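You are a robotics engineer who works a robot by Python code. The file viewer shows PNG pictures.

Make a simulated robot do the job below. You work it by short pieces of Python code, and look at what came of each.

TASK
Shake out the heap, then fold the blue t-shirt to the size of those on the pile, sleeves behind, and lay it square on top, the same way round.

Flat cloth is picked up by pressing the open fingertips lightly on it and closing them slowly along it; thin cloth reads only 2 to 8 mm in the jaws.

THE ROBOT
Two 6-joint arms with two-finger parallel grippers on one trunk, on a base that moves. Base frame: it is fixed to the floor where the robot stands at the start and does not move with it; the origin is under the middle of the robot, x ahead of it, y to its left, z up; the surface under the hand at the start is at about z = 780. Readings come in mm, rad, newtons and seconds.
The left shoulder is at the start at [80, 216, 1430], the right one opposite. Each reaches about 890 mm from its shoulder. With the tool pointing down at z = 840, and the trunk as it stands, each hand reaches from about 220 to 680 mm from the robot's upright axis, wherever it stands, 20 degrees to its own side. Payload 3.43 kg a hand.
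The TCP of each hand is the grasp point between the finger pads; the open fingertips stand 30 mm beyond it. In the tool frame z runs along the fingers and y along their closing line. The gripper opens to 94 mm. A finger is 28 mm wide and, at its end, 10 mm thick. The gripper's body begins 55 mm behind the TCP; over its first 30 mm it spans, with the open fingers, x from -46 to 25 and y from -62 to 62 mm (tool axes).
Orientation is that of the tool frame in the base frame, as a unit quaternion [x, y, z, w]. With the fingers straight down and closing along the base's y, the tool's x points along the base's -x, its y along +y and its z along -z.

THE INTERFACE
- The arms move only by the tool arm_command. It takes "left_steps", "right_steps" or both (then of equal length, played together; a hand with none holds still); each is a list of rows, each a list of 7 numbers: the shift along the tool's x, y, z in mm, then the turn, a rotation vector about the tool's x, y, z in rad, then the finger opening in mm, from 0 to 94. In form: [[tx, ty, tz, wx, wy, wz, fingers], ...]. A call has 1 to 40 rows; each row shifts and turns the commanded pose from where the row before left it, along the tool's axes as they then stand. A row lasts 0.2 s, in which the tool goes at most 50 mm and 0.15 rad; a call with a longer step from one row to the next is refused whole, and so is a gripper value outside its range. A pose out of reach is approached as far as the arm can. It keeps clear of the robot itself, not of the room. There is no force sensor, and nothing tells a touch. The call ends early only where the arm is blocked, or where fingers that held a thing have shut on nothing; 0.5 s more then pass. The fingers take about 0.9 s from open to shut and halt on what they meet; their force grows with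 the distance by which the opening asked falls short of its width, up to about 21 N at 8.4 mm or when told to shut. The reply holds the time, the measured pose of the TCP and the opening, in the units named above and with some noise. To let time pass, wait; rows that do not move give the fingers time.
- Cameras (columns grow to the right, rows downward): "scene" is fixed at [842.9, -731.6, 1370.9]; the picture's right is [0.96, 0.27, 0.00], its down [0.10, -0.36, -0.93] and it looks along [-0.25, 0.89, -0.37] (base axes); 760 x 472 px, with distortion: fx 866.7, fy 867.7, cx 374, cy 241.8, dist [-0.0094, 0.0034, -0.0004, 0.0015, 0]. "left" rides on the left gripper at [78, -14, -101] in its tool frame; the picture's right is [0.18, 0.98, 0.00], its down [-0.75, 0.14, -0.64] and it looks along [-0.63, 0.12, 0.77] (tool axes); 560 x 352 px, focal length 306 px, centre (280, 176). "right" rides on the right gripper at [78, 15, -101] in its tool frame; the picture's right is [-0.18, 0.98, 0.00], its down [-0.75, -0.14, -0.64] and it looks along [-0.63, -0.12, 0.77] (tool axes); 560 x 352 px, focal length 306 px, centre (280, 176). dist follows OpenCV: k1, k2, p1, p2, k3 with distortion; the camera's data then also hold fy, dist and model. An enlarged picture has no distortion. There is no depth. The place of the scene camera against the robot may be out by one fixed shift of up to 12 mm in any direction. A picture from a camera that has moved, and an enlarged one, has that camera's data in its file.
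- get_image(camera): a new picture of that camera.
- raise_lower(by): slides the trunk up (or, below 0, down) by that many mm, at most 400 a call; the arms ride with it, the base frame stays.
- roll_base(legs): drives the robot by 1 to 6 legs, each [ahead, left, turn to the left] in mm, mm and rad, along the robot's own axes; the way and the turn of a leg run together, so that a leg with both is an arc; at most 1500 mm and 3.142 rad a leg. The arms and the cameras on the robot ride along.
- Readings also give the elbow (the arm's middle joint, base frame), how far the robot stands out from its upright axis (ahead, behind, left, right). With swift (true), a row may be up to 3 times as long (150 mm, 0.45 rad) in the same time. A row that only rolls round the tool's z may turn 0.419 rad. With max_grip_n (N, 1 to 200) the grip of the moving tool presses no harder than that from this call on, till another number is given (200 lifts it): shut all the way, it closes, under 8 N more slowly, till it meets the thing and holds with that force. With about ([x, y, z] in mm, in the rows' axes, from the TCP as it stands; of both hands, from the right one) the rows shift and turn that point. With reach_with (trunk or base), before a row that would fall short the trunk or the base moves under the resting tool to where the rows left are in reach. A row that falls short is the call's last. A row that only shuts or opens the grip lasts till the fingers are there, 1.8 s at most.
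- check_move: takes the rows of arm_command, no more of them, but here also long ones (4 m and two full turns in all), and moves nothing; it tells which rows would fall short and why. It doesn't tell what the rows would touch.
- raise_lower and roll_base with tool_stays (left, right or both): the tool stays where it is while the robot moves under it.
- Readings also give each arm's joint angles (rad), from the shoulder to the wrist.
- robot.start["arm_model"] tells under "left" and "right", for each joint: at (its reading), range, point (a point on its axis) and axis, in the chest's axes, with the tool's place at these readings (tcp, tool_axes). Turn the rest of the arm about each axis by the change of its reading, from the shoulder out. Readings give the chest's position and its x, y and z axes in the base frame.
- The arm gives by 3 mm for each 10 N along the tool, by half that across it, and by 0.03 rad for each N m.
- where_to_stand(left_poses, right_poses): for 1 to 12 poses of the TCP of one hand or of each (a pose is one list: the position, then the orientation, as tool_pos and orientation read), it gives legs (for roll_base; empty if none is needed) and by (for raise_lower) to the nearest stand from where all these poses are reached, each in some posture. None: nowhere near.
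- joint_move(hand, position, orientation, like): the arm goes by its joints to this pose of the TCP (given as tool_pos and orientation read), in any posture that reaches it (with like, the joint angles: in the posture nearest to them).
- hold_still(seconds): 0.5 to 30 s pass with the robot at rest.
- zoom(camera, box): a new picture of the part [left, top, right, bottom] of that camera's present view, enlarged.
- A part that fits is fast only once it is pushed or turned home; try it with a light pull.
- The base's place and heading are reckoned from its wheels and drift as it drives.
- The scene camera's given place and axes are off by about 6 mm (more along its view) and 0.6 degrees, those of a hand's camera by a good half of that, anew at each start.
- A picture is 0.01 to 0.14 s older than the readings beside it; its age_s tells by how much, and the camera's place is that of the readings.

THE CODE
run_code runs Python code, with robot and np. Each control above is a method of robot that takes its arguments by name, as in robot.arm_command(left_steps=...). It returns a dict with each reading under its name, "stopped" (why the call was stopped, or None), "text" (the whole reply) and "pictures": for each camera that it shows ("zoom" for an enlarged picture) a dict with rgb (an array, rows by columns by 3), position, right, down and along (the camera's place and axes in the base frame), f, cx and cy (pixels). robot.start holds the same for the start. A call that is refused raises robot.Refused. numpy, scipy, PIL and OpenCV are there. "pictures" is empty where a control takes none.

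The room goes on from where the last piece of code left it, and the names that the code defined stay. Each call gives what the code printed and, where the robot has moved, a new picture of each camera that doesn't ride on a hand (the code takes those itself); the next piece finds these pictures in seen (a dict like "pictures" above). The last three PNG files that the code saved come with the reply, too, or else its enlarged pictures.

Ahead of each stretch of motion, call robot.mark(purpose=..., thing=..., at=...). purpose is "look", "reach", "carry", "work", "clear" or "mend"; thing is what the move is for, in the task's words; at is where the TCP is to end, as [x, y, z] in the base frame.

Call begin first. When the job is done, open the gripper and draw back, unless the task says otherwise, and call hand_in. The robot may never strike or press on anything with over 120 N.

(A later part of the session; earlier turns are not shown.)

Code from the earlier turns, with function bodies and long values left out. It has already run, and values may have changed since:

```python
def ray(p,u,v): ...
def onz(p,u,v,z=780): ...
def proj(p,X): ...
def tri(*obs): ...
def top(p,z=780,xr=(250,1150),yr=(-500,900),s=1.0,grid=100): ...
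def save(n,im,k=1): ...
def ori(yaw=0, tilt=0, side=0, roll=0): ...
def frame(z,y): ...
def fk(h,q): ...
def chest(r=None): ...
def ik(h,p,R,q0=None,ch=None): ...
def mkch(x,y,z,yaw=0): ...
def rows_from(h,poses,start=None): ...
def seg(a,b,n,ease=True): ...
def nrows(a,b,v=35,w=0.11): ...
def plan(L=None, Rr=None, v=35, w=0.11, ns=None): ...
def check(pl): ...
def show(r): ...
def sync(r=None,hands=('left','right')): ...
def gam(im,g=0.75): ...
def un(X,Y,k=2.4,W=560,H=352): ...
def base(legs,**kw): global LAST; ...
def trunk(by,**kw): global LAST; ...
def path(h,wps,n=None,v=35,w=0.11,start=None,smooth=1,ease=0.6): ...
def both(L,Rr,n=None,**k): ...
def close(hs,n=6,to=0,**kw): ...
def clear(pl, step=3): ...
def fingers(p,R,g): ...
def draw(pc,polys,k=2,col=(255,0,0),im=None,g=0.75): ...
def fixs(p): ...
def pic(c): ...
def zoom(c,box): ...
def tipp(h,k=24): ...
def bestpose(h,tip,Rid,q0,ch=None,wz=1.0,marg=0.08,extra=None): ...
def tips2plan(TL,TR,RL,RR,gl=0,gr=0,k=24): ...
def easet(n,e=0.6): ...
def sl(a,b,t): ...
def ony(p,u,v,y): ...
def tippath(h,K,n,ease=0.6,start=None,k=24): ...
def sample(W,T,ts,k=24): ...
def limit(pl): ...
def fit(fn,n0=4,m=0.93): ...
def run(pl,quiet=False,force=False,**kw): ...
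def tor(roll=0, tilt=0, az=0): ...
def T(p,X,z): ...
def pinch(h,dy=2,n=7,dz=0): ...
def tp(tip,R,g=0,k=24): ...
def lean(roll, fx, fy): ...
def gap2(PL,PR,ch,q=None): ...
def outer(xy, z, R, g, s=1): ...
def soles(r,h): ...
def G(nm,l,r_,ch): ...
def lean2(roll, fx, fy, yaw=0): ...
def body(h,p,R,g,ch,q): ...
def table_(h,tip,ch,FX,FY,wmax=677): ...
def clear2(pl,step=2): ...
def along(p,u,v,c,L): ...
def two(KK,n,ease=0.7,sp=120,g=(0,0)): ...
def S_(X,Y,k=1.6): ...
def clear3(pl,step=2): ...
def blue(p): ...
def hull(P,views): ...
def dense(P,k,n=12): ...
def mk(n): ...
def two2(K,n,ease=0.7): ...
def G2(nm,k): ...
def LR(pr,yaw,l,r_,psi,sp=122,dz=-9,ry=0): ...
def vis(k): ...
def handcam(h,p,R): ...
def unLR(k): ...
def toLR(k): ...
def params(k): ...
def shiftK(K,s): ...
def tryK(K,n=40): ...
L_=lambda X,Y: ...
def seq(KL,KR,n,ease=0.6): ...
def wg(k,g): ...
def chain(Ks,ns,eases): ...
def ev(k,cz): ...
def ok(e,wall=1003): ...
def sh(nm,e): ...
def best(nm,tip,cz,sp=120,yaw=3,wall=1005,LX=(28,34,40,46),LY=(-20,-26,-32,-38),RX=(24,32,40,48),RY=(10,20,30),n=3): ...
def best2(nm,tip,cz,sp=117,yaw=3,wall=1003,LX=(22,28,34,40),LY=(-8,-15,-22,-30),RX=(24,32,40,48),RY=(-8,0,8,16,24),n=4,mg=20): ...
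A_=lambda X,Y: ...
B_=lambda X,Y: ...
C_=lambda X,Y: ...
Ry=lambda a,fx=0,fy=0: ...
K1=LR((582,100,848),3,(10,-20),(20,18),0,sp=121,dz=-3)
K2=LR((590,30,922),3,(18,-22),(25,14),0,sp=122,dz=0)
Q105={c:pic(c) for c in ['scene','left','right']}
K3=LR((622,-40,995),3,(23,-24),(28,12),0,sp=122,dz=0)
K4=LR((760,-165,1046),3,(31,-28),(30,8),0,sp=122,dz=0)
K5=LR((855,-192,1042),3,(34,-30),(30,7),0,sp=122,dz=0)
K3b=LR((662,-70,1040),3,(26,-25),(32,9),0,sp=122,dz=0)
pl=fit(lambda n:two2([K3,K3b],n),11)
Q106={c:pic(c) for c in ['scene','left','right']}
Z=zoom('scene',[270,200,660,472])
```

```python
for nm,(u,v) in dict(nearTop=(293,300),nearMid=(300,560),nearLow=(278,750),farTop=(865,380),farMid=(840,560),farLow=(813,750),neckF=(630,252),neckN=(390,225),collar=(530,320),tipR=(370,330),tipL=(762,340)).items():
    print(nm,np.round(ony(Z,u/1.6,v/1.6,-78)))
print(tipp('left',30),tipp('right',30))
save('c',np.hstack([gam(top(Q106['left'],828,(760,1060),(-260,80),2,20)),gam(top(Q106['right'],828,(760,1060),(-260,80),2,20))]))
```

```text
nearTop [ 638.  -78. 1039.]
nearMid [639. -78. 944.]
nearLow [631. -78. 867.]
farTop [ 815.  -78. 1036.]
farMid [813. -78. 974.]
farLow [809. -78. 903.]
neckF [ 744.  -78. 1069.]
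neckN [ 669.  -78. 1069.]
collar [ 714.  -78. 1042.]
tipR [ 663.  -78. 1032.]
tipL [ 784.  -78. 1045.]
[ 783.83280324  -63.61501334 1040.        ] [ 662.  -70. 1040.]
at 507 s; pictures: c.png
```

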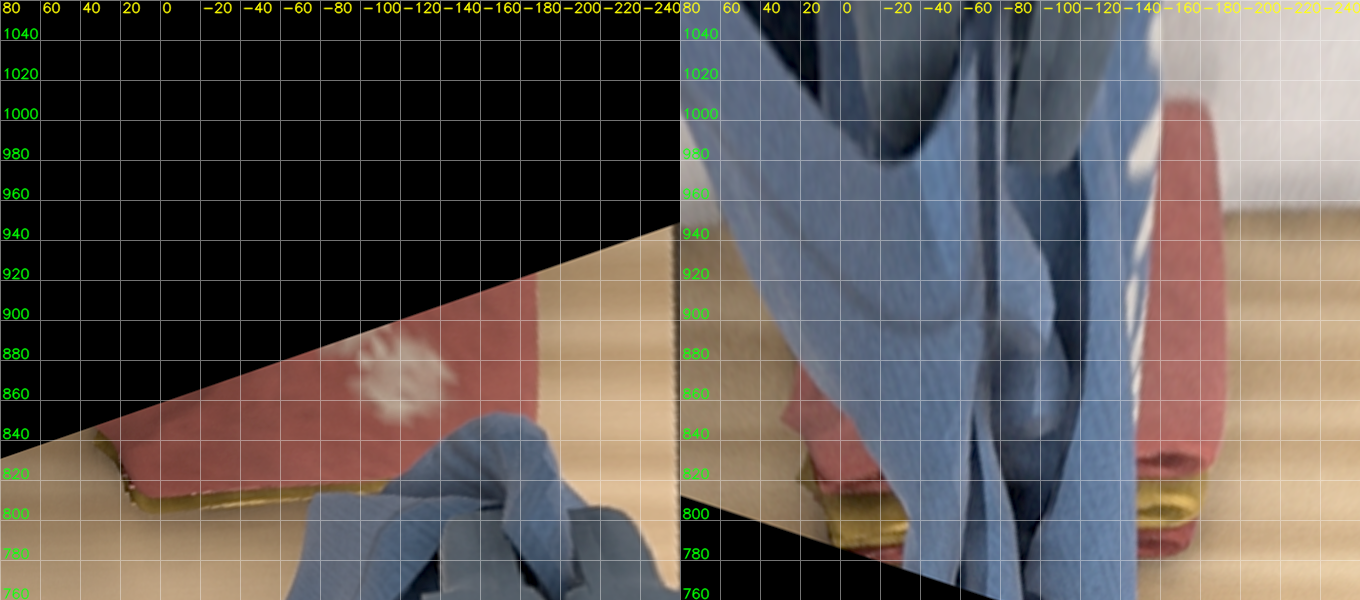

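```python
K4=LR((762,-150,1046),3,(31,-28),(32,8),0,sp=122,dz=0)
K5=LR((853,-196,1038),3,(35,-30),(30,7),0,sp=122,dz=0)
L1=LR((854,-194,1018),3,(35,-30),(30,7),0,sp=122,dz=0)
L2=LR((853,-165,1008),3,(35,-29),(29,8),0,sp=122,dz=0)
L3=LR((851,-110,982),3,(34,-28),(28,9),0,sp=122,dz=0)
L4=LR((849,-60,932),3,(34,-28),(27,10),0,sp=122,dz=0)
L5=LR((847,-26,882),3,(34,-28),(26,11),0,sp=122,dz=0)
L6=LR((846,-10,850),3,(34,-28),(25,12),0,sp=122,dz=0)
for nm,k in (('K4',K4),('K5',K5),('L1',L1),('L2',L2),('L3',L3),('L4',L4),('L5',L5),('L6',L6)): G2(nm,k)
pl=fit(lambda n:two2([K4,K5],n,0.9),13)
clear2(pl,2);check(pl)
```

```text
K4       gap  33 xmax  905 zminL 1060 zminR  970 yminR -233 err 0.0 0.0 wd 577 370 [-0.58  0.7   0.    1.35  0.02 -1.35 -2.37] [ 0.01  0.25  0.    2.22  0.16 -1.91  0.07]
K5       gap  21 xmax  984 zminL 1063 zminR 1004 yminR -277 err 0.0 0.0 wd 668 468 [-0.57  1.03  0.    0.65 -0.01 -0.9  -2.35] [ 0.1   0.46  0.    1.86  0.19 -1.81 -0.03]
L1       gap  21 xmax  985 zminL 1043 zminR  998 yminR -275 err 0.0 0.0 wd 673 474 [-0.57  1.04  0.    0.58 -0.   -0.83 -2.35] [ 0.1   0.43  0.    1.83  0.18 -1.75 -0.04]
L2       gap  19 xmax  985 zminL 1034 zminR  996 yminR -248 err 0.0 0.0 wd 661 477 [-0.53  0.95  0.    0.74  0.01 -0.91 -2.39] [ 0.04  0.42  0.    1.82  0.17 -1.74  0.01]
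L3       gap  21 xmax  986 zminL 1011 zminR  991 yminR -227 err 0.0 0.0 wd 645 488 [-0.46  0.83  0.    0.9   0.08 -0.98 -2.5 ] [-0.07  0.39  0.    1.78  0.13 -1.67  0.1 ]
L4       gap  20 xmax  984 zminL  961 zminR  986 yminR -227 err 0.0 0.0 wd 642 514 [-0.38  0.73  0.    0.92  0.15 -0.92 -2.6 ] [-0.17  0.36  0.    1.66  0.1  -1.53  0.18]
L5       gap  19 xmax  982 zminL  911 zminR  939 yminR -227 err 0.0 0.0 wd 651 543 [-0.33  0.69  0.    0.84  0.21 -0.8  -2.69] [-0.23  0.34  0.    1.53  0.09 -1.39  0.23]
L6       gap  18 xmax  981 zminL  879 zminR  907 yminR -227 err 0.0 0.0 wd 662 564 [-0.3   0.69  0.    0.73  0.26 -0.71 -2.77] [-0.26  0.35  0.    1.42  0.1  -1.3   0.24]
gaps [35. 35. 35. 33. 28. 23. 21. 21.] xmax 984 ymin -277 err 0.0 0.0 wdL 668
13 rows; every row is in reach
at 507 s; pictures: scene
```

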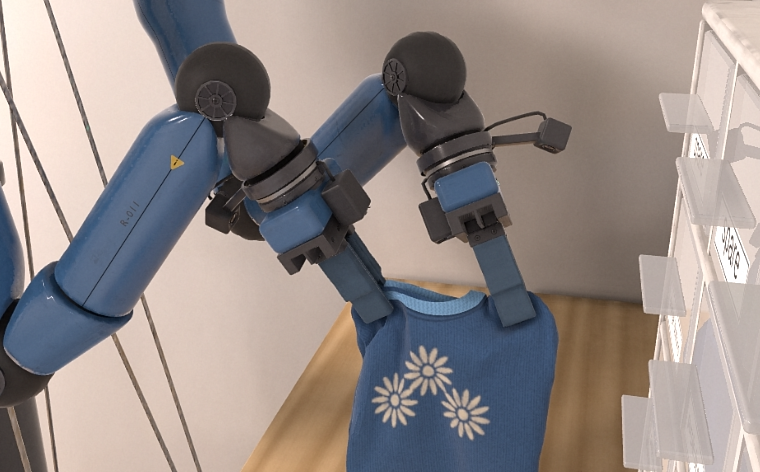

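```python
K5=LR((853,-196,1038),3,(35,-30),(30,9),0,sp=122,dz=0)
robot.mark(purpose='carry',thing='blue t-shirt',at=K5[0][0].round().tolist())
pl=fit(lambda n:two2([K4,K5],n,0.9),14)
r=run(pl)
Q107={c:pic(c) for c in ['scene','left','right']}
save('a',gam(Q107['left']['rgb'][::-1,::-1].copy()),2.2)
save('b',gam(Q107['right']['rgb']),2.2)
```

```text
t 511.0 stopped: None
left [956.9, -177.2, 1059.1] err [-0.1  1.  -0.2] 0.004 grip 7.0 q [-0.567, 1.026, 0.0, 0.661, 0.003, -0.908, -2.353]
right [838.2, -200.7, 1062.3] err [-0.   0.1 -1.4] 0.002 grip 6.5 q [0.117, 0.456, 0.0, 1.854, 0.229, -1.801, -0.019]
base [210.1, 37.8, -0.001] chest [209.0, 36.7, 1360.3]
at 511 s; pictures: scene, a.png, b.png
```

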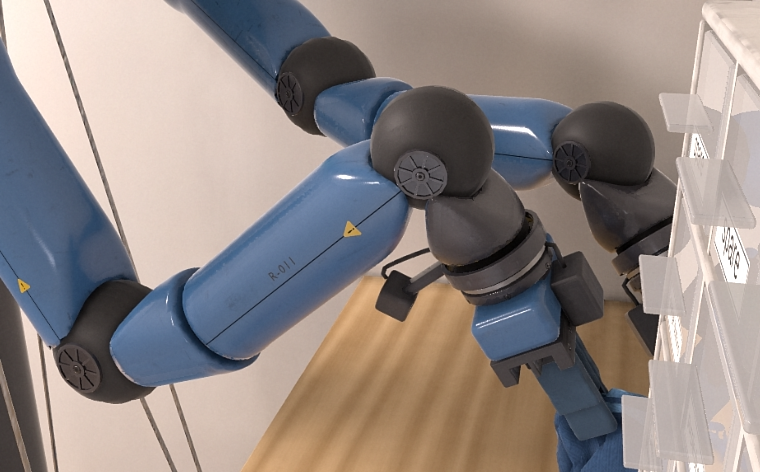

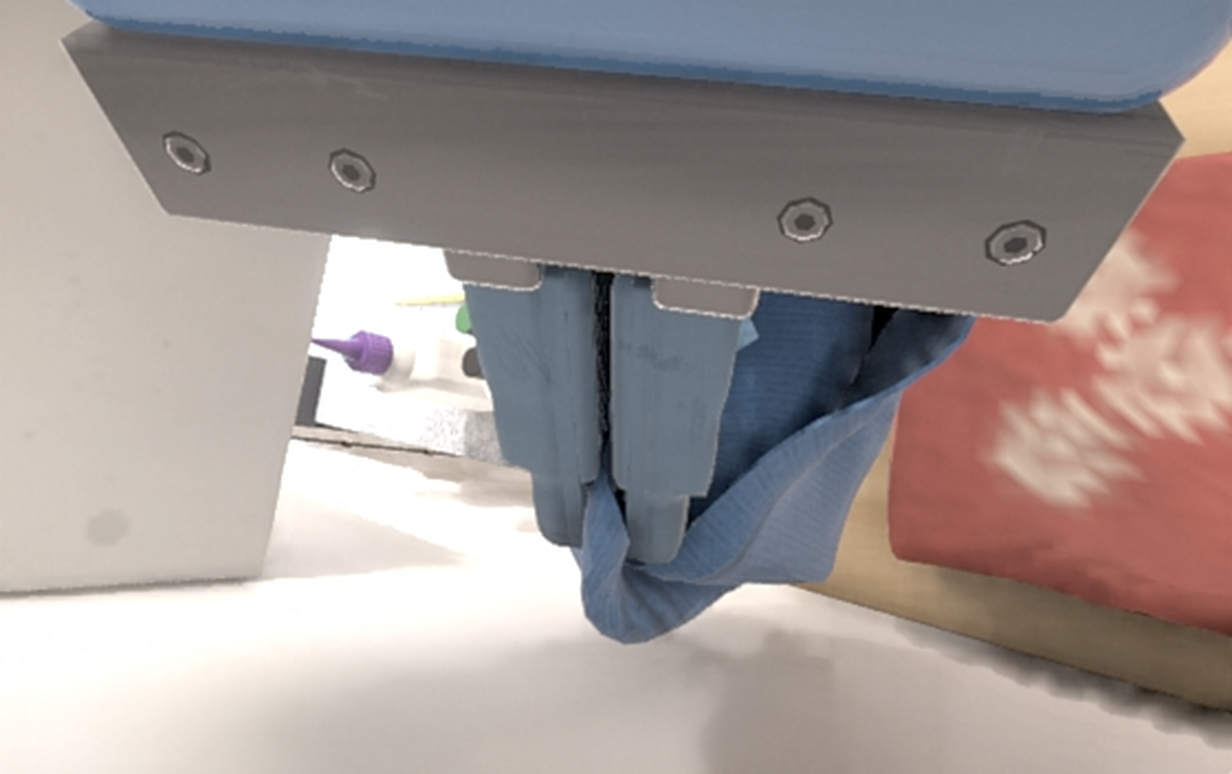

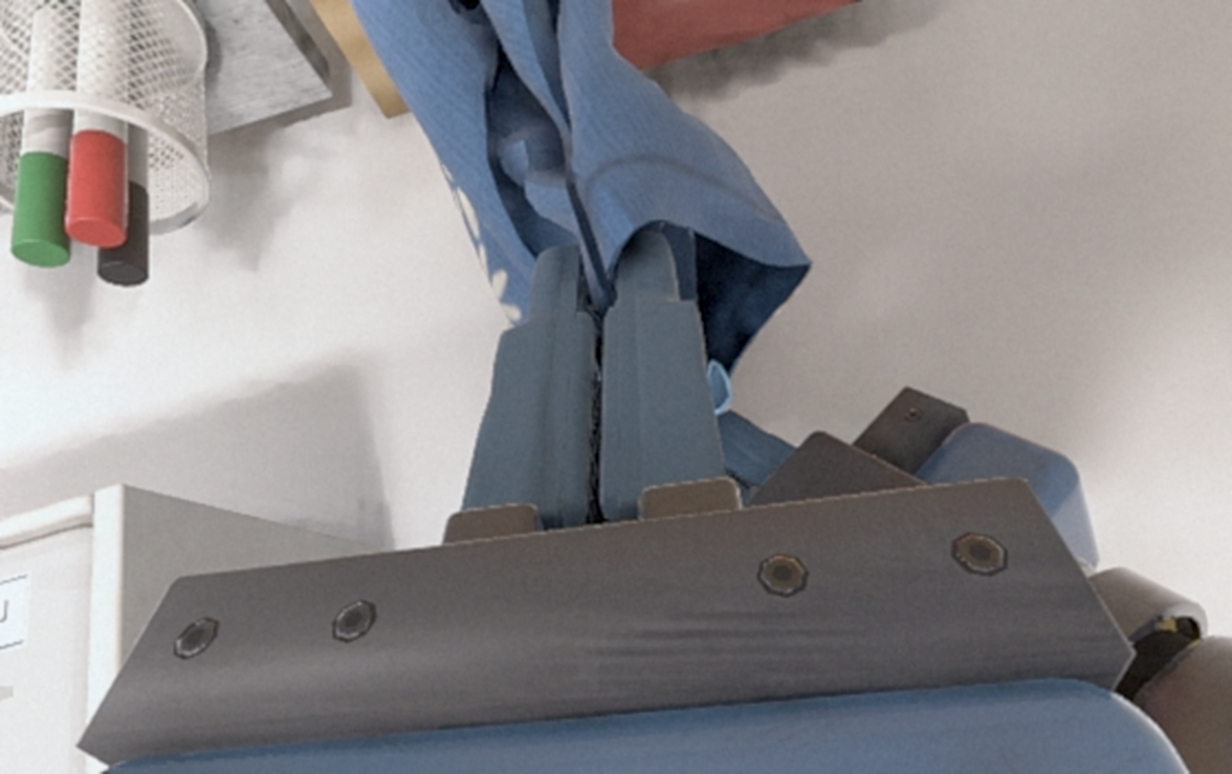

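```python
def onx(p,u,v,x):
    o,d=ray(p,u,v);return o+d*(x-o[0])/d[0]
P=Q107['right']
for q in [(355,0),(430,0),(465,5),(545,0),(612,0),(612,45),(810,265),(480,250)]:
    print(q,[onx(P,q[0]/2.2,q[1]/2.2,x).round() for x in (828,900)])
P=Q107['left']
for q in [(892,555),(893,400),(830,578),(970,318)]:
    print(q,[onz(P,*un(*q,k=2.2),z).round() for z in (828,850,1020)])
save('c',np.hstack([gam(top(Q107['left'],835,(780,1060),(-300,20),2,20))]))
```

```text
(355, 0) [array([ 828., -237.,  958.]), array([ 900., -261.,  857.])]
(430, 0) [array([ 828., -220.,  965.]), array([ 900., -232.,  868.])]
(465, 5) [array([ 828., -212.,  970.]), array([ 900., -220.,  876.])]
(545, 0) [array([ 828., -194.,  975.]), array([ 900., -190.,  885.])]
(612, 0) [array([ 828., -180.,  981.]), array([ 900., -167.,  895.])]
(612, 45) [array([ 828., -183.,  994.]), array([ 900., -172.,  916.])]
(810, 265) [array([ 828., -162., 1057.]), array([ 900., -137., 1021.])]
(480, 250) [array([ 828., -220., 1035.]), array([ 900., -233.,  984.])]
(892, 555) [array([ 995., -176.,  828.]), array([ 992., -171.,  850.]), array([ 974., -132., 1020.])]
(893, 400) [array([ 923., -187.,  828.]), array([ 925., -181.,  850.]), array([ 943., -137., 1020.])]
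(830, 578) [array([1013., -202.,  828.]), array([1009., -195.,  850.]), array([ 982., -143., 1020.])]
(970, 318) [array([ 881., -160.,  828.]), array([ 886., -156.,  850.]), array([ 925., -125., 1020.])]
at 511 s; pictures: c.png
```

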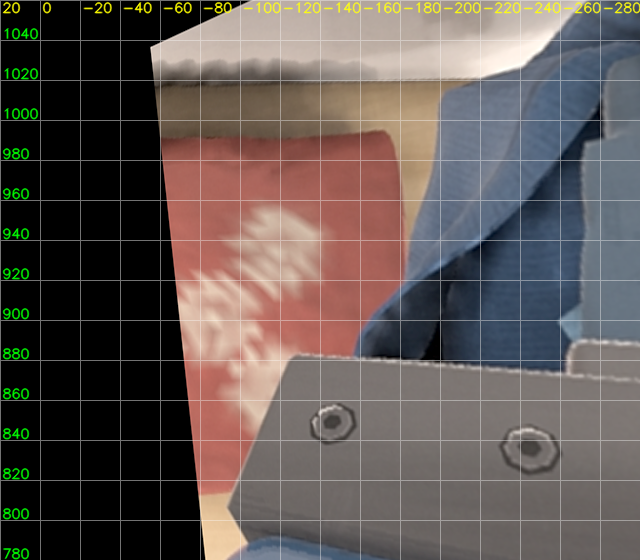

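```python
L0=LR((849,-178,1032),3,(35,-29),(30,9),0,sp=122,dz=0)
L1=LR((848,-170,1017),3,(35,-29),(30,9),0,sp=122,dz=0)
L2=LR((847,-146,1005),3,(34,-28),(29,10),0,sp=122,dz=0)
L3=LR((846,-100,976),3,(33,-28),(28,10),0,sp=122,dz=0)
L4=LR((845,-58,932),3,(33,-28),(27,11),0,sp=122,dz=0)
robot.mark(purpose='carry',thing='blue t-shirt',at=L4[0][0].round().tolist())
pl=chain([[L0,L1],[L2,L3,L4]],[5,12],[0.5,0.5])
print(limit(pl));clear2(pl,2)
r=run(pl)
Q108={c:pic(c) for c in ['scene','left','right']}
save('a',gam(Q108['left']['rgb'][::-1,::-1].copy()),2.2)
save('b',gam(Q108['right']['rgb']),2.2)
save('c',np.hstack([gam(top(Q108['left'],838,(780,1060),(-260,60),2,20)),gam(top(Q108['right'],838,(780,1060),(-260,60),2,20))]))
```

```text
0.305285860549868
gaps [22. 22. 22. 22. 23. 24. 24. 23. 23. 23.] xmax 983 ymin -277 err 0.0 0.0 wdL 665
t 515.2 stopped: None
left [950.0, -40.1, 954.4] err [0.1 0.6 0.2] 0.007 grip 7.0 q [-0.375, 0.719, 0.0, 0.949, 0.161, -0.944, -2.601]
right [830.7, -63.2, 957.4] err [-1.   0.6 -0.8] 0.005 grip 6.5 q [-0.171, 0.339, 0.0, 1.684, 0.117, -1.525, 0.19]
base [210.1, 37.8, -0.001] chest [208.8, 36.8, 1360.3]
at 515 s; pictures: scene, a.png, b.png, c.png
```

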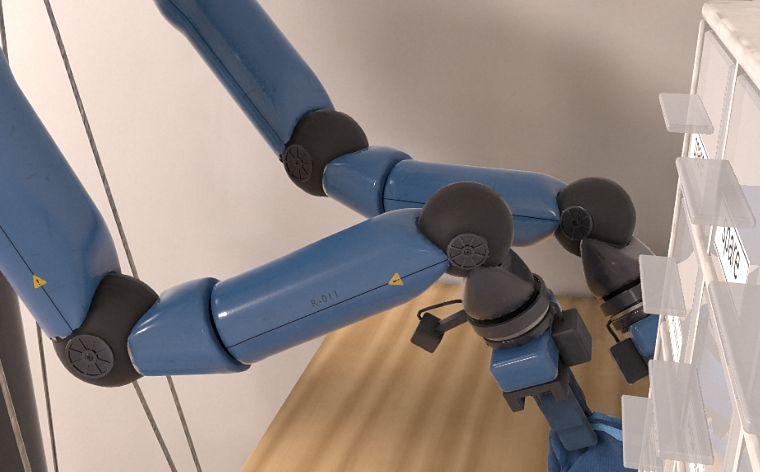

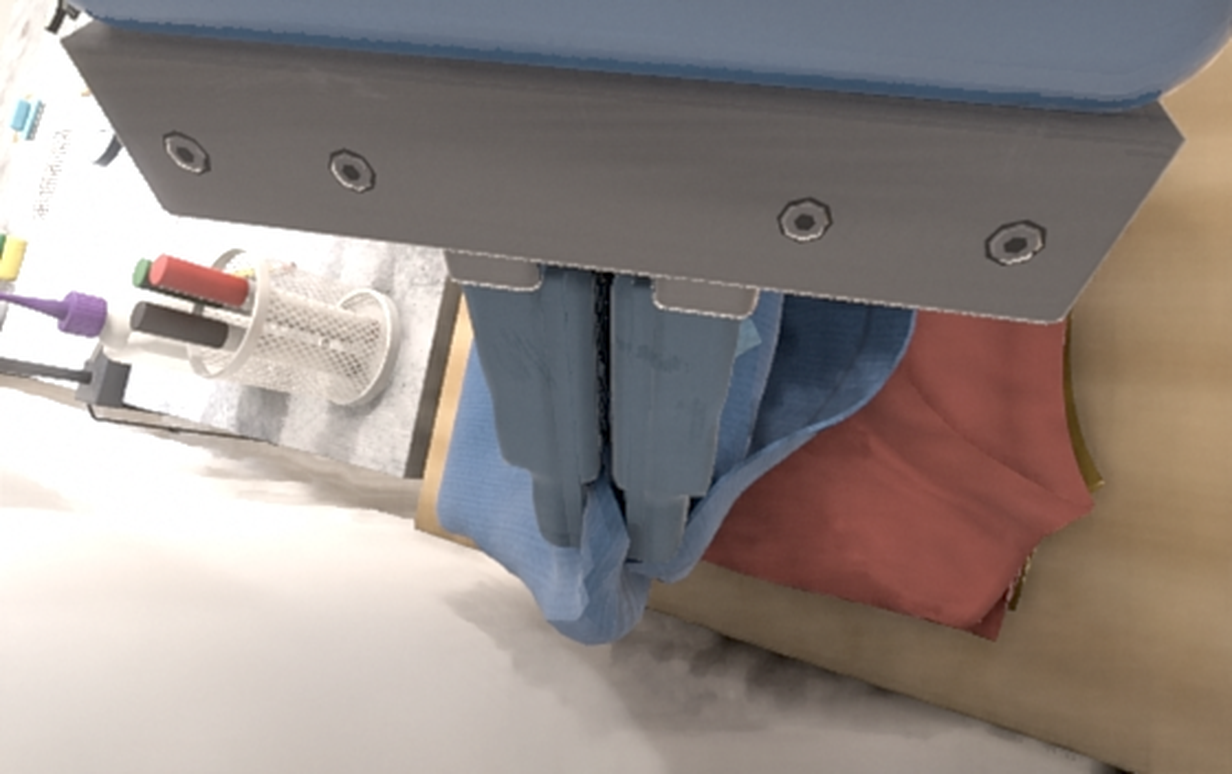

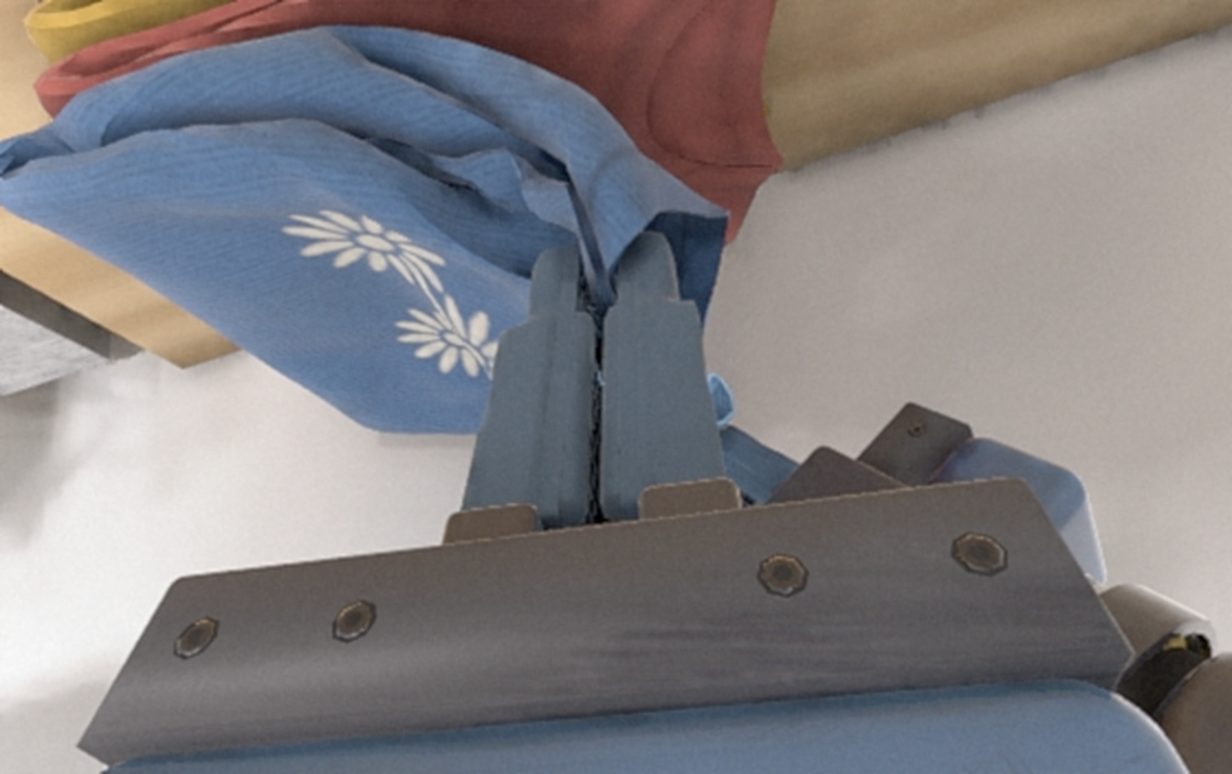

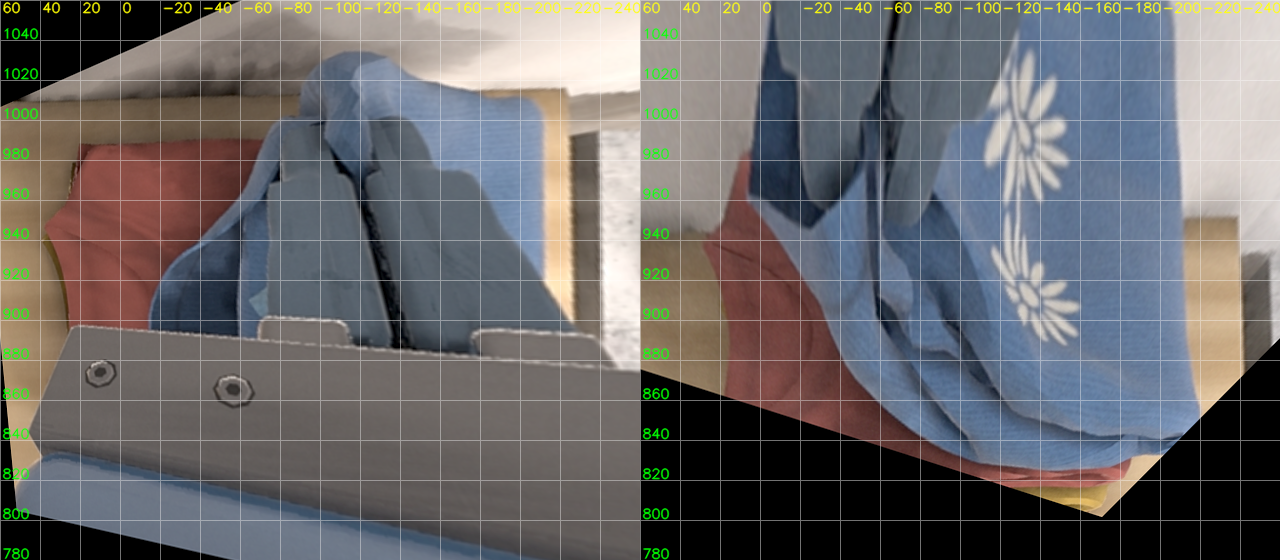

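```python
L5=LR((841,-30,916),3,(32,-28),(26,12),0,sp=122,dz=0)
L5b=LR((840,-14,888),3,(32,-28),(25,12),0,sp=122,dz=0)
G2('L5',L5);G2('L5b',L5b)
robot.mark(purpose='carry',thing='blue t-shirt',at=L5b[0][0].round().tolist())
pl=two2([L5,L5b],8)
clear2(pl,2)
r=run(pl)
Q109={c:pic(c) for c in ['scene','left','right']}
save('a',gam(Q109['left']['rgb'][::-1,::-1].copy()),2.2)
save('b',gam(Q109['right']['rgb']),2.2)
save('c',np.hstack([gam(top(Q109['left'],842,(780,1060),(-260,60),2,20)),gam(top(Q109['right'],838,(780,1060),(-260,60),2,20))]))
```

```text
L5       gap  25 xmax  981 zminL  946 zminR  972 yminR -227 err 0.0 0.0 wd 636 521 [-0.33  0.68  0.    0.98  0.21 -0.96 -2.67] [-0.22  0.34  0.    1.63  0.11 -1.49  0.23]
L5b      gap  24 xmax  980 zminL  918 zminR  945 yminR -227 err 0.0 0.0 wd 643 539 [-0.3   0.66  0.    0.92  0.24 -0.89 -2.72] [-0.25  0.34  0.    1.55  0.1  -1.42  0.25]
gaps [23. 24. 25. 24. 24.] xmax 982 ymin -227 err 0.0 0.0 wdL 643
t 517.5 stopped: None
left [945.1, 3.2, 911.0] err [-0.2 -0.3  0.5] 0.004 grip 7.0 q [-0.305, 0.658, 0.0, 0.929, 0.236, -0.894, -2.716]
right [827.1, -19.8, 913.9] err [-0.5  0.5 -0.7] 0.008 grip 6.7 q [-0.255, 0.337, 0.0, 1.553, 0.101, -1.414, 0.258]
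base [210.1, 37.8, -0.001] chest [208.9, 36.6, 1360.3]
at 518 s; pictures: scene, a.png, b.png, c.png
```

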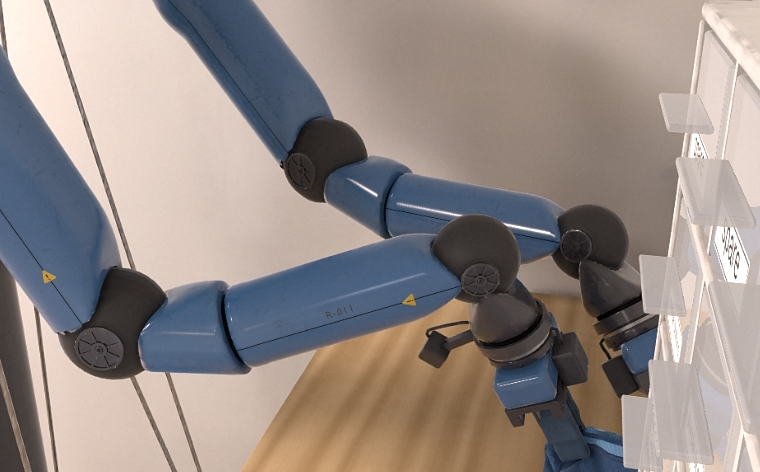

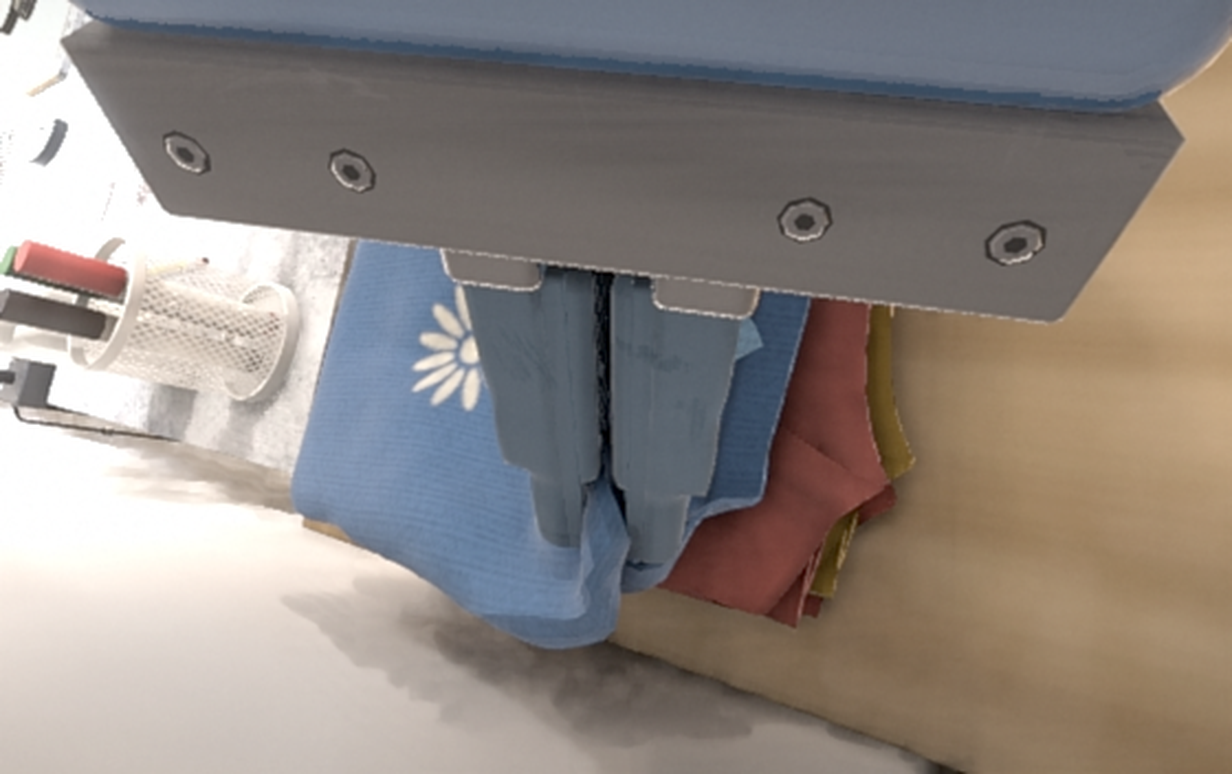

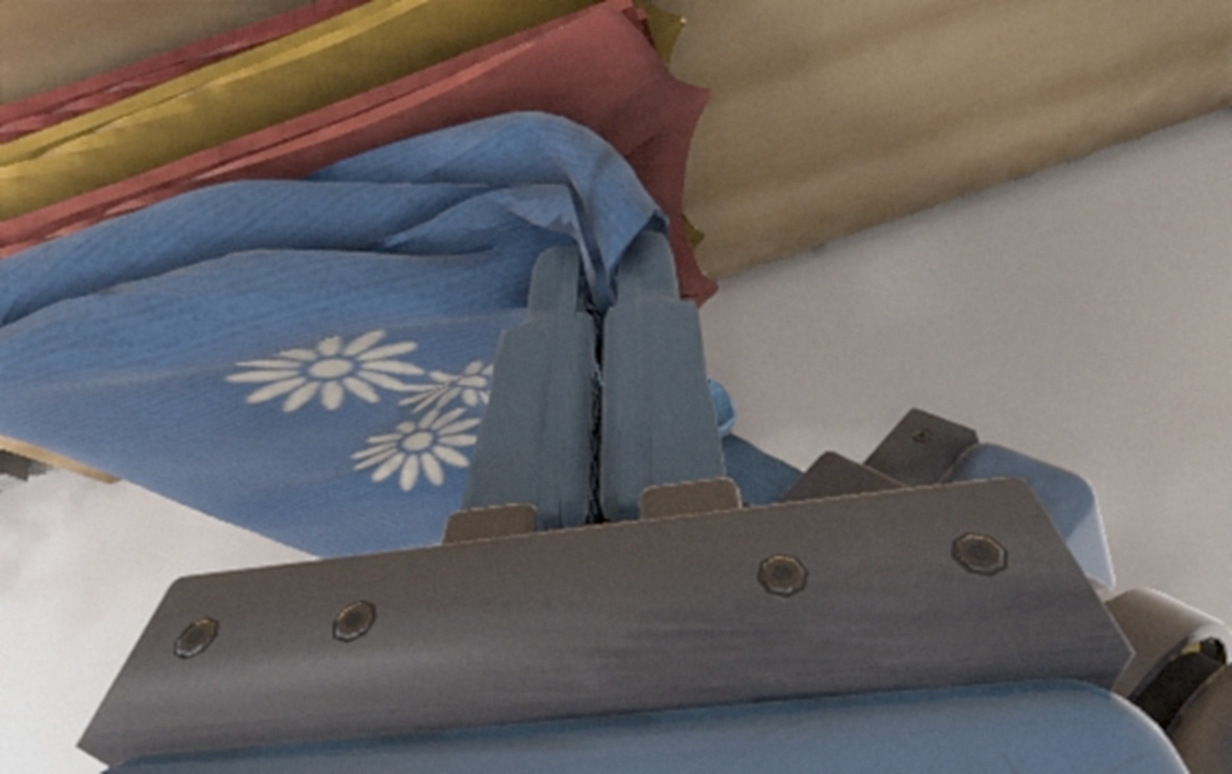

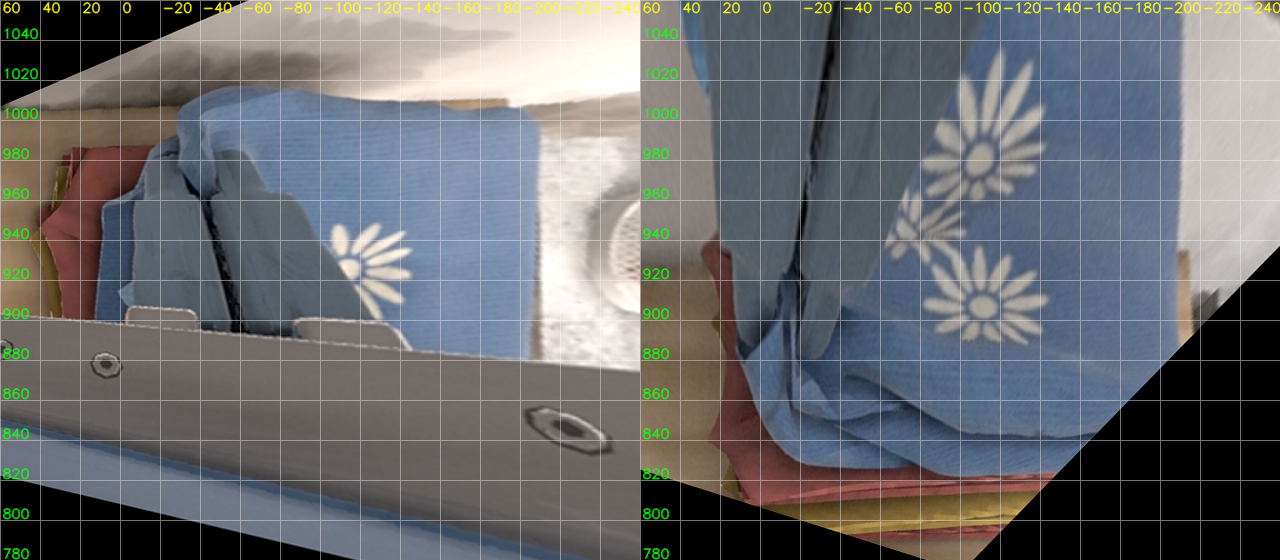

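```python
L6=LR((839,-7,864),3,(32,-28),(24,12),0,sp=123,dz=0)
L7=LR((839,-5,845),3,(32,-28),(23,12),0,sp=124,dz=2)
G2('L6',L6);G2('L7',L7)
robot.mark(purpose='carry',thing='blue t-shirt',at=L7[0][0].round().tolist())
pl=two2([L6,L7],7)
clear2(pl,2)
r=run(pl)
Q110={c:pic(c) for c in ['scene','left','right']}
save('a',gam(Q110['left']['rgb'][::-1,::-1].copy()),2.2)
save('b',gam(Q110['right']['rgb']),2.2)
save('c',np.hstack([gam(top(Q110['left'],840,(780,1060),(-260,60),2,20)),gam(top(Q110['right'],835,(780,1060),(-260,60),2,20))]))
```

```text
L6       gap  23 xmax  980 zminL  894 zminR  922 yminR -227 err 0.0 0.0 wd 652 554 [-0.29  0.67  0.    0.83  0.27 -0.82 -2.77] [-0.27  0.35  0.    1.47  0.1  -1.36  0.26]
L7       gap  23 xmax  981 zminL  877 zminR  904 yminR -227 err 0.0 0.0 wd 661 567 [-0.29  0.69  0.    0.74  0.29 -0.75 -2.8 ] [-0.27  0.35  0.    1.41  0.11 -1.32  0.25]
gaps [24. 23. 23. 23. 23.] xmax 981 ymin -227 err 0.0 0.0 wdL 661
t 520.2 stopped: None
left [944.7, 11.9, 878.3] err [-1.6 -0.7  8.8] 0.013 grip 7.2 q [-0.286, 0.686, 0.0, 0.761, 0.295, -0.759, -2.793]
right [826.5, -11.2, 883.6] err [-1.1  0.1 11.6] 0.019 grip 6.7 q [-0.269, 0.351, 0.0, 1.433, 0.105, -1.333, 0.255]
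base [210.0, 37.7, -0.001] chest [203.6, 36.8, 1360.7]
at 521 s; pictures: scene, a.png, b.png, c.png
```

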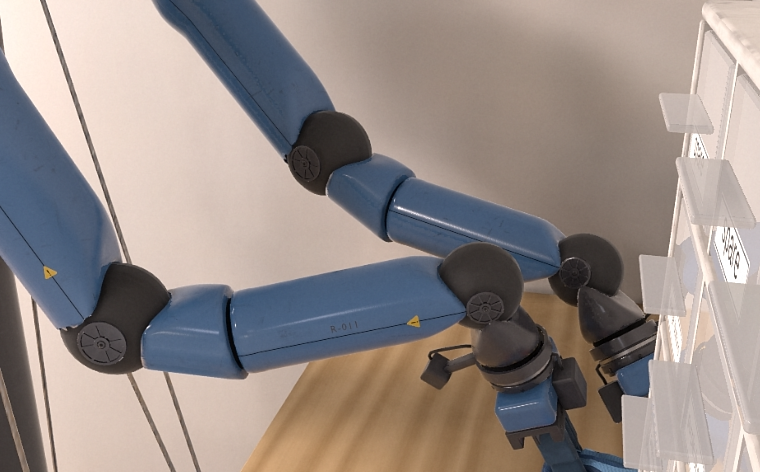

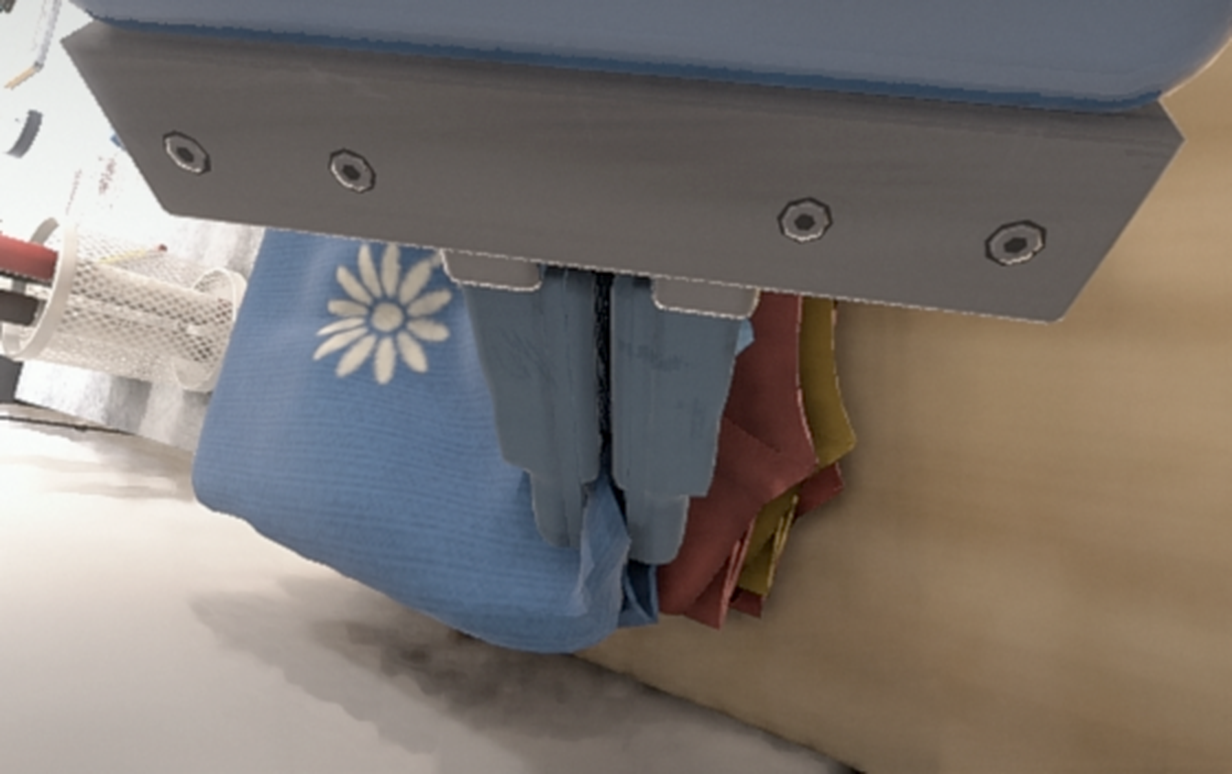

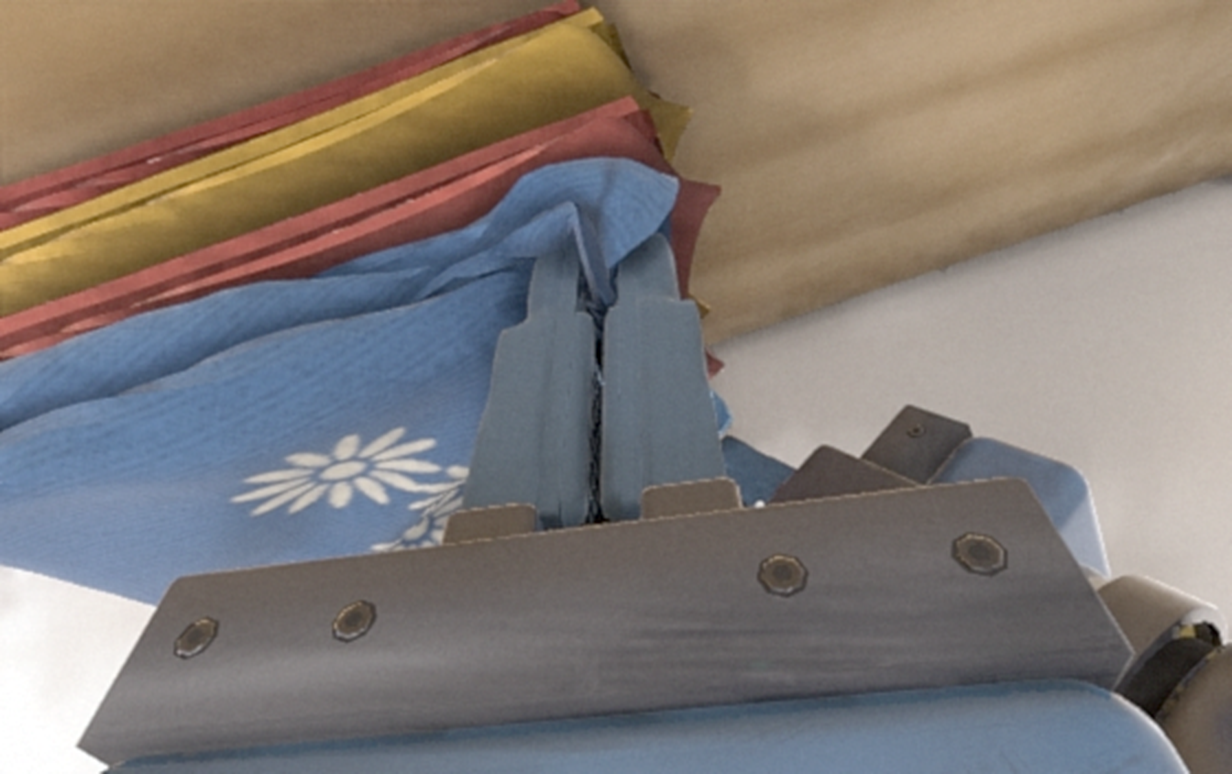

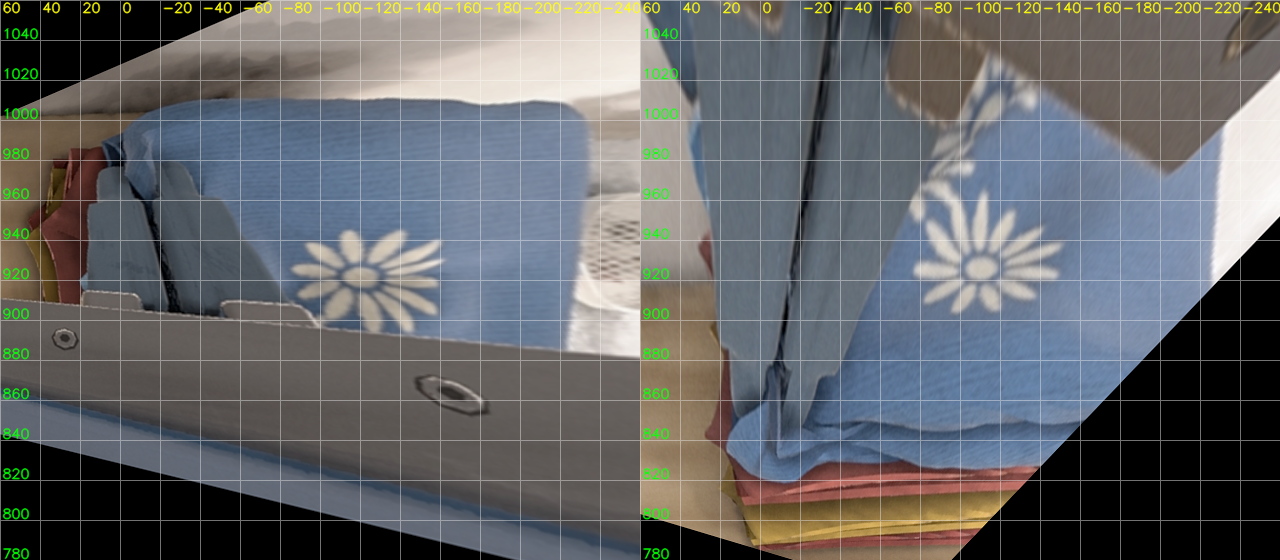

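```python
L8=LR((839,-5,859),3,(32,-28),(23,12),0,sp=124,dz=-2)
r=run(two2([L8],3))
Q111={c:pic(c) for c in ['left','right']}
u=lambda X,Y:un(X,Y,k=2.2)
print('pile far neck L',tri((Q108['left'],*u(1092,508)),(Q109['left'],*u(888,482)),(Q110['left'],*u(815,467))))
print('pile near neck R',tri((Q109['right'],710/2.2,92/2.2),(Q110['right'],720/2.2,186/2.2)))
print('pile far neck R',tri((Q108['right'],781/2.2,164/2.2),(Q109['right'],717/2.2,287/2.2),(Q110['right'],724/2.2,366/2.2)))
print('pile near sh R',tri((Q109['right'],630/2.2,0/2.2),(Q110['right'],634/2.2,97/2.2)))
print('blue far fold',tri((Q109['left'],*u(298,508)),(Q110['left'],*u(199,498))))
print('flower',tri((Q109['left'],*u(470,352)),(Q110['left'],*u(388,318))))
for z in (835,840,845): print(z,onz(Q107['left'],*u(892,555),z).round(),onz(Q107['left'],*u(893,400),z).round(),onz(Q108['left'],*u(975,625),z).round(),onz(Q108['left'],*u(705,560),z).round())
for z in (850,860,870): print(z,[onz(Q110['left'],*u(*q),z).round() for q in [(199,498),(265,232),(330,565),(520,648)]])
```

```text
t 525.4 stopped: None
left [946.0, 12.5, 880.5] err [-0.3 -0.1  1. ] 0.005 grip 7.2 q [-0.288, 0.675, 0.0, 0.801, 0.283, -0.796, -2.779]
right [827.1, -10.8, 887.4] err [-0.5  0.5  1.4] 0.005 grip 6.7 q [-0.269, 0.354, 0.0, 1.454, 0.106, -1.367, 0.258]
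base [210.2, 37.8, -0.001] chest [208.3, 36.8, 1360.1]
pile far neck L (array([946.36867107,  37.78304381, 832.89124939]), [0.595724598870988, 0.757896777470577, 0.2746064788721186])
pile near neck R (array([851.15884847,  30.71726304, 826.86100458]), [0.23915349915708012, 0.23915349915692444])
pile far neck R (array([953.58959886,  34.44528047, 826.87837734]), [0.31652760043136907, 0.8228137255005405, 0.5702562585810064])
pile near sh R (array([824.76513658,  12.89658012, 816.18922777]), [0.05170910521306376, 0.051709105213022785])
blue far fold (array([ 994.85404595, -151.62936204,  872.57100721]), [0.260473755612379, 0.2604737556125384])
flower (array([ 925.49619681, -105.90789289,  849.77107823]), [1.85855960550151, 1.8585596055011784])
835 [ 994. -174.  835.] [ 924. -185.  835.] [986.  15. 835.] [990. -71. 835.]
840 [ 993. -173.  840.] [ 924. -184.  840.] [985.  15. 840.] [990. -69. 840.]
845 [ 993. -172.  845.] [ 925. -183.  845.] [985.  16. 845.] [989. -67. 845.]
850 [array([1003., -200.,  850.]), array([ 891., -201.,  850.]), array([1005., -105.,  850.]), array([1004.,  -22.,  850.])]
860 [array([ 999., -179.,  860.]), array([ 896., -180.,  860.]), array([1001.,  -91.,  860.]), array([1000.,  -14.,  860.])]
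870 [array([ 996., -157.,  870.]), array([ 900., -158.,  870.]), array([997., -76., 870.]), array([996.,  -5., 870.])]
at 526 s; pictures: scene
```

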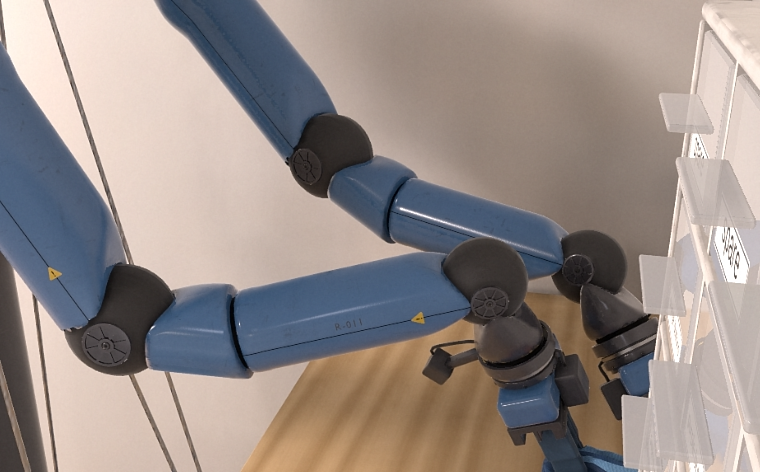

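```python
print(tipp('left',30),tipp('right',30))
RL=lean2(-180,32,-28,3)
KLs=[tp((962,9,861),RL,20,30),tp((961,24,868),RL,28,30),tp((957,44,886),RL,32,30),tp((940,66,930),lean2(-178,31,-28,3),34,30)]
KRs=[tp((839,4,860),lean2(0,23,12,3),20,30),tp((838,22,864),lean2(0,23,10,3),28,30),tp((834,42,880),lean2(0,23,12,3),32,30),tp((808,44,925),lean2(0,22,13,3),34,30)]
a={'left':path('left',KLs[:1],3),'right':path('right',KRs[:1],3)}
for h in a: a[h].append(list(a[h][-1]))
b={'left':path('left',KLs[1:],8,start=a['left'][-1]),'right':path('right',KRs[1:],8,start=a['right'][-1])}
pl={h:a[h]+b[h] for h in a}
print(limit(pl));clear2(pl,2);check(pl)
```

```text
[962.83006231   1.48965857 857.        ] [839.  -5. 859.]
0.3174991450241142
gaps [22. 21. 21. 21. 28. 38. 40.] xmax 981 ymin -227 err 0.0 0.0 wdL 655
12 rows; every row is in reach
at 527 s; pictures: scene
```

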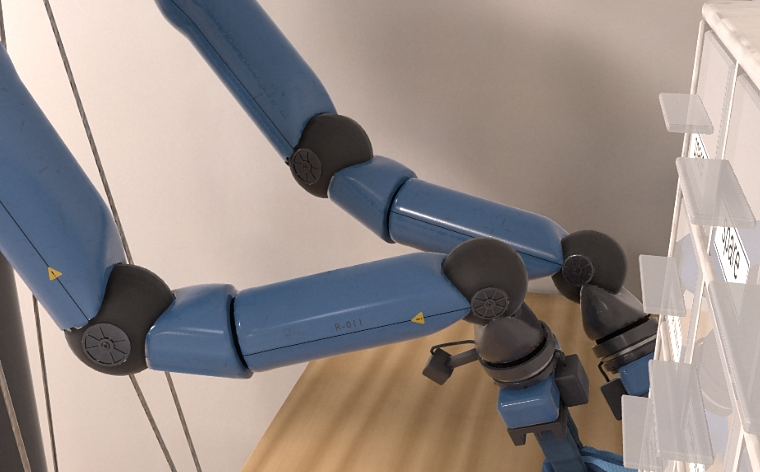

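```python
robot.mark(purpose='clear',thing='blue t-shirt',at=KLs[-1][0].round().tolist())
r=run(pl)
Q112={c:pic(c) for c in ['scene','left','right']}
save('a',gam(Q112['left']['rgb'][::-1,::-1].copy()),2.2)
save('b',gam(Q112['right']['rgb']),2.2)
save('c',np.hstack([gam(top(Q112['left'],850,(780,1060),(-240,80),2,20)),gam(top(Q112['right'],845,(780,1060),(-240,80),2,20))]))
```

```text
t 530.1 stopped: None
left [923.8, 77.7, 953.5] err [-0.1  0.5  0.8] 0.003 grip 33.5 q [-0.18, 0.534, 0.0, 1.281, 0.302, -1.168, -2.759]
right [796.5, 37.4, 951.2] err [-0.6  0.2 -0.9] 0.003 grip 32.0 q [-0.375, 0.363, 0.0, 1.648, 0.082, -1.576, 0.38]
base [210.1, 37.8, -0.001] chest [208.8, 36.9, 1360.3]
at 530 s; pictures: scene, a.png, b.png, c.png
```

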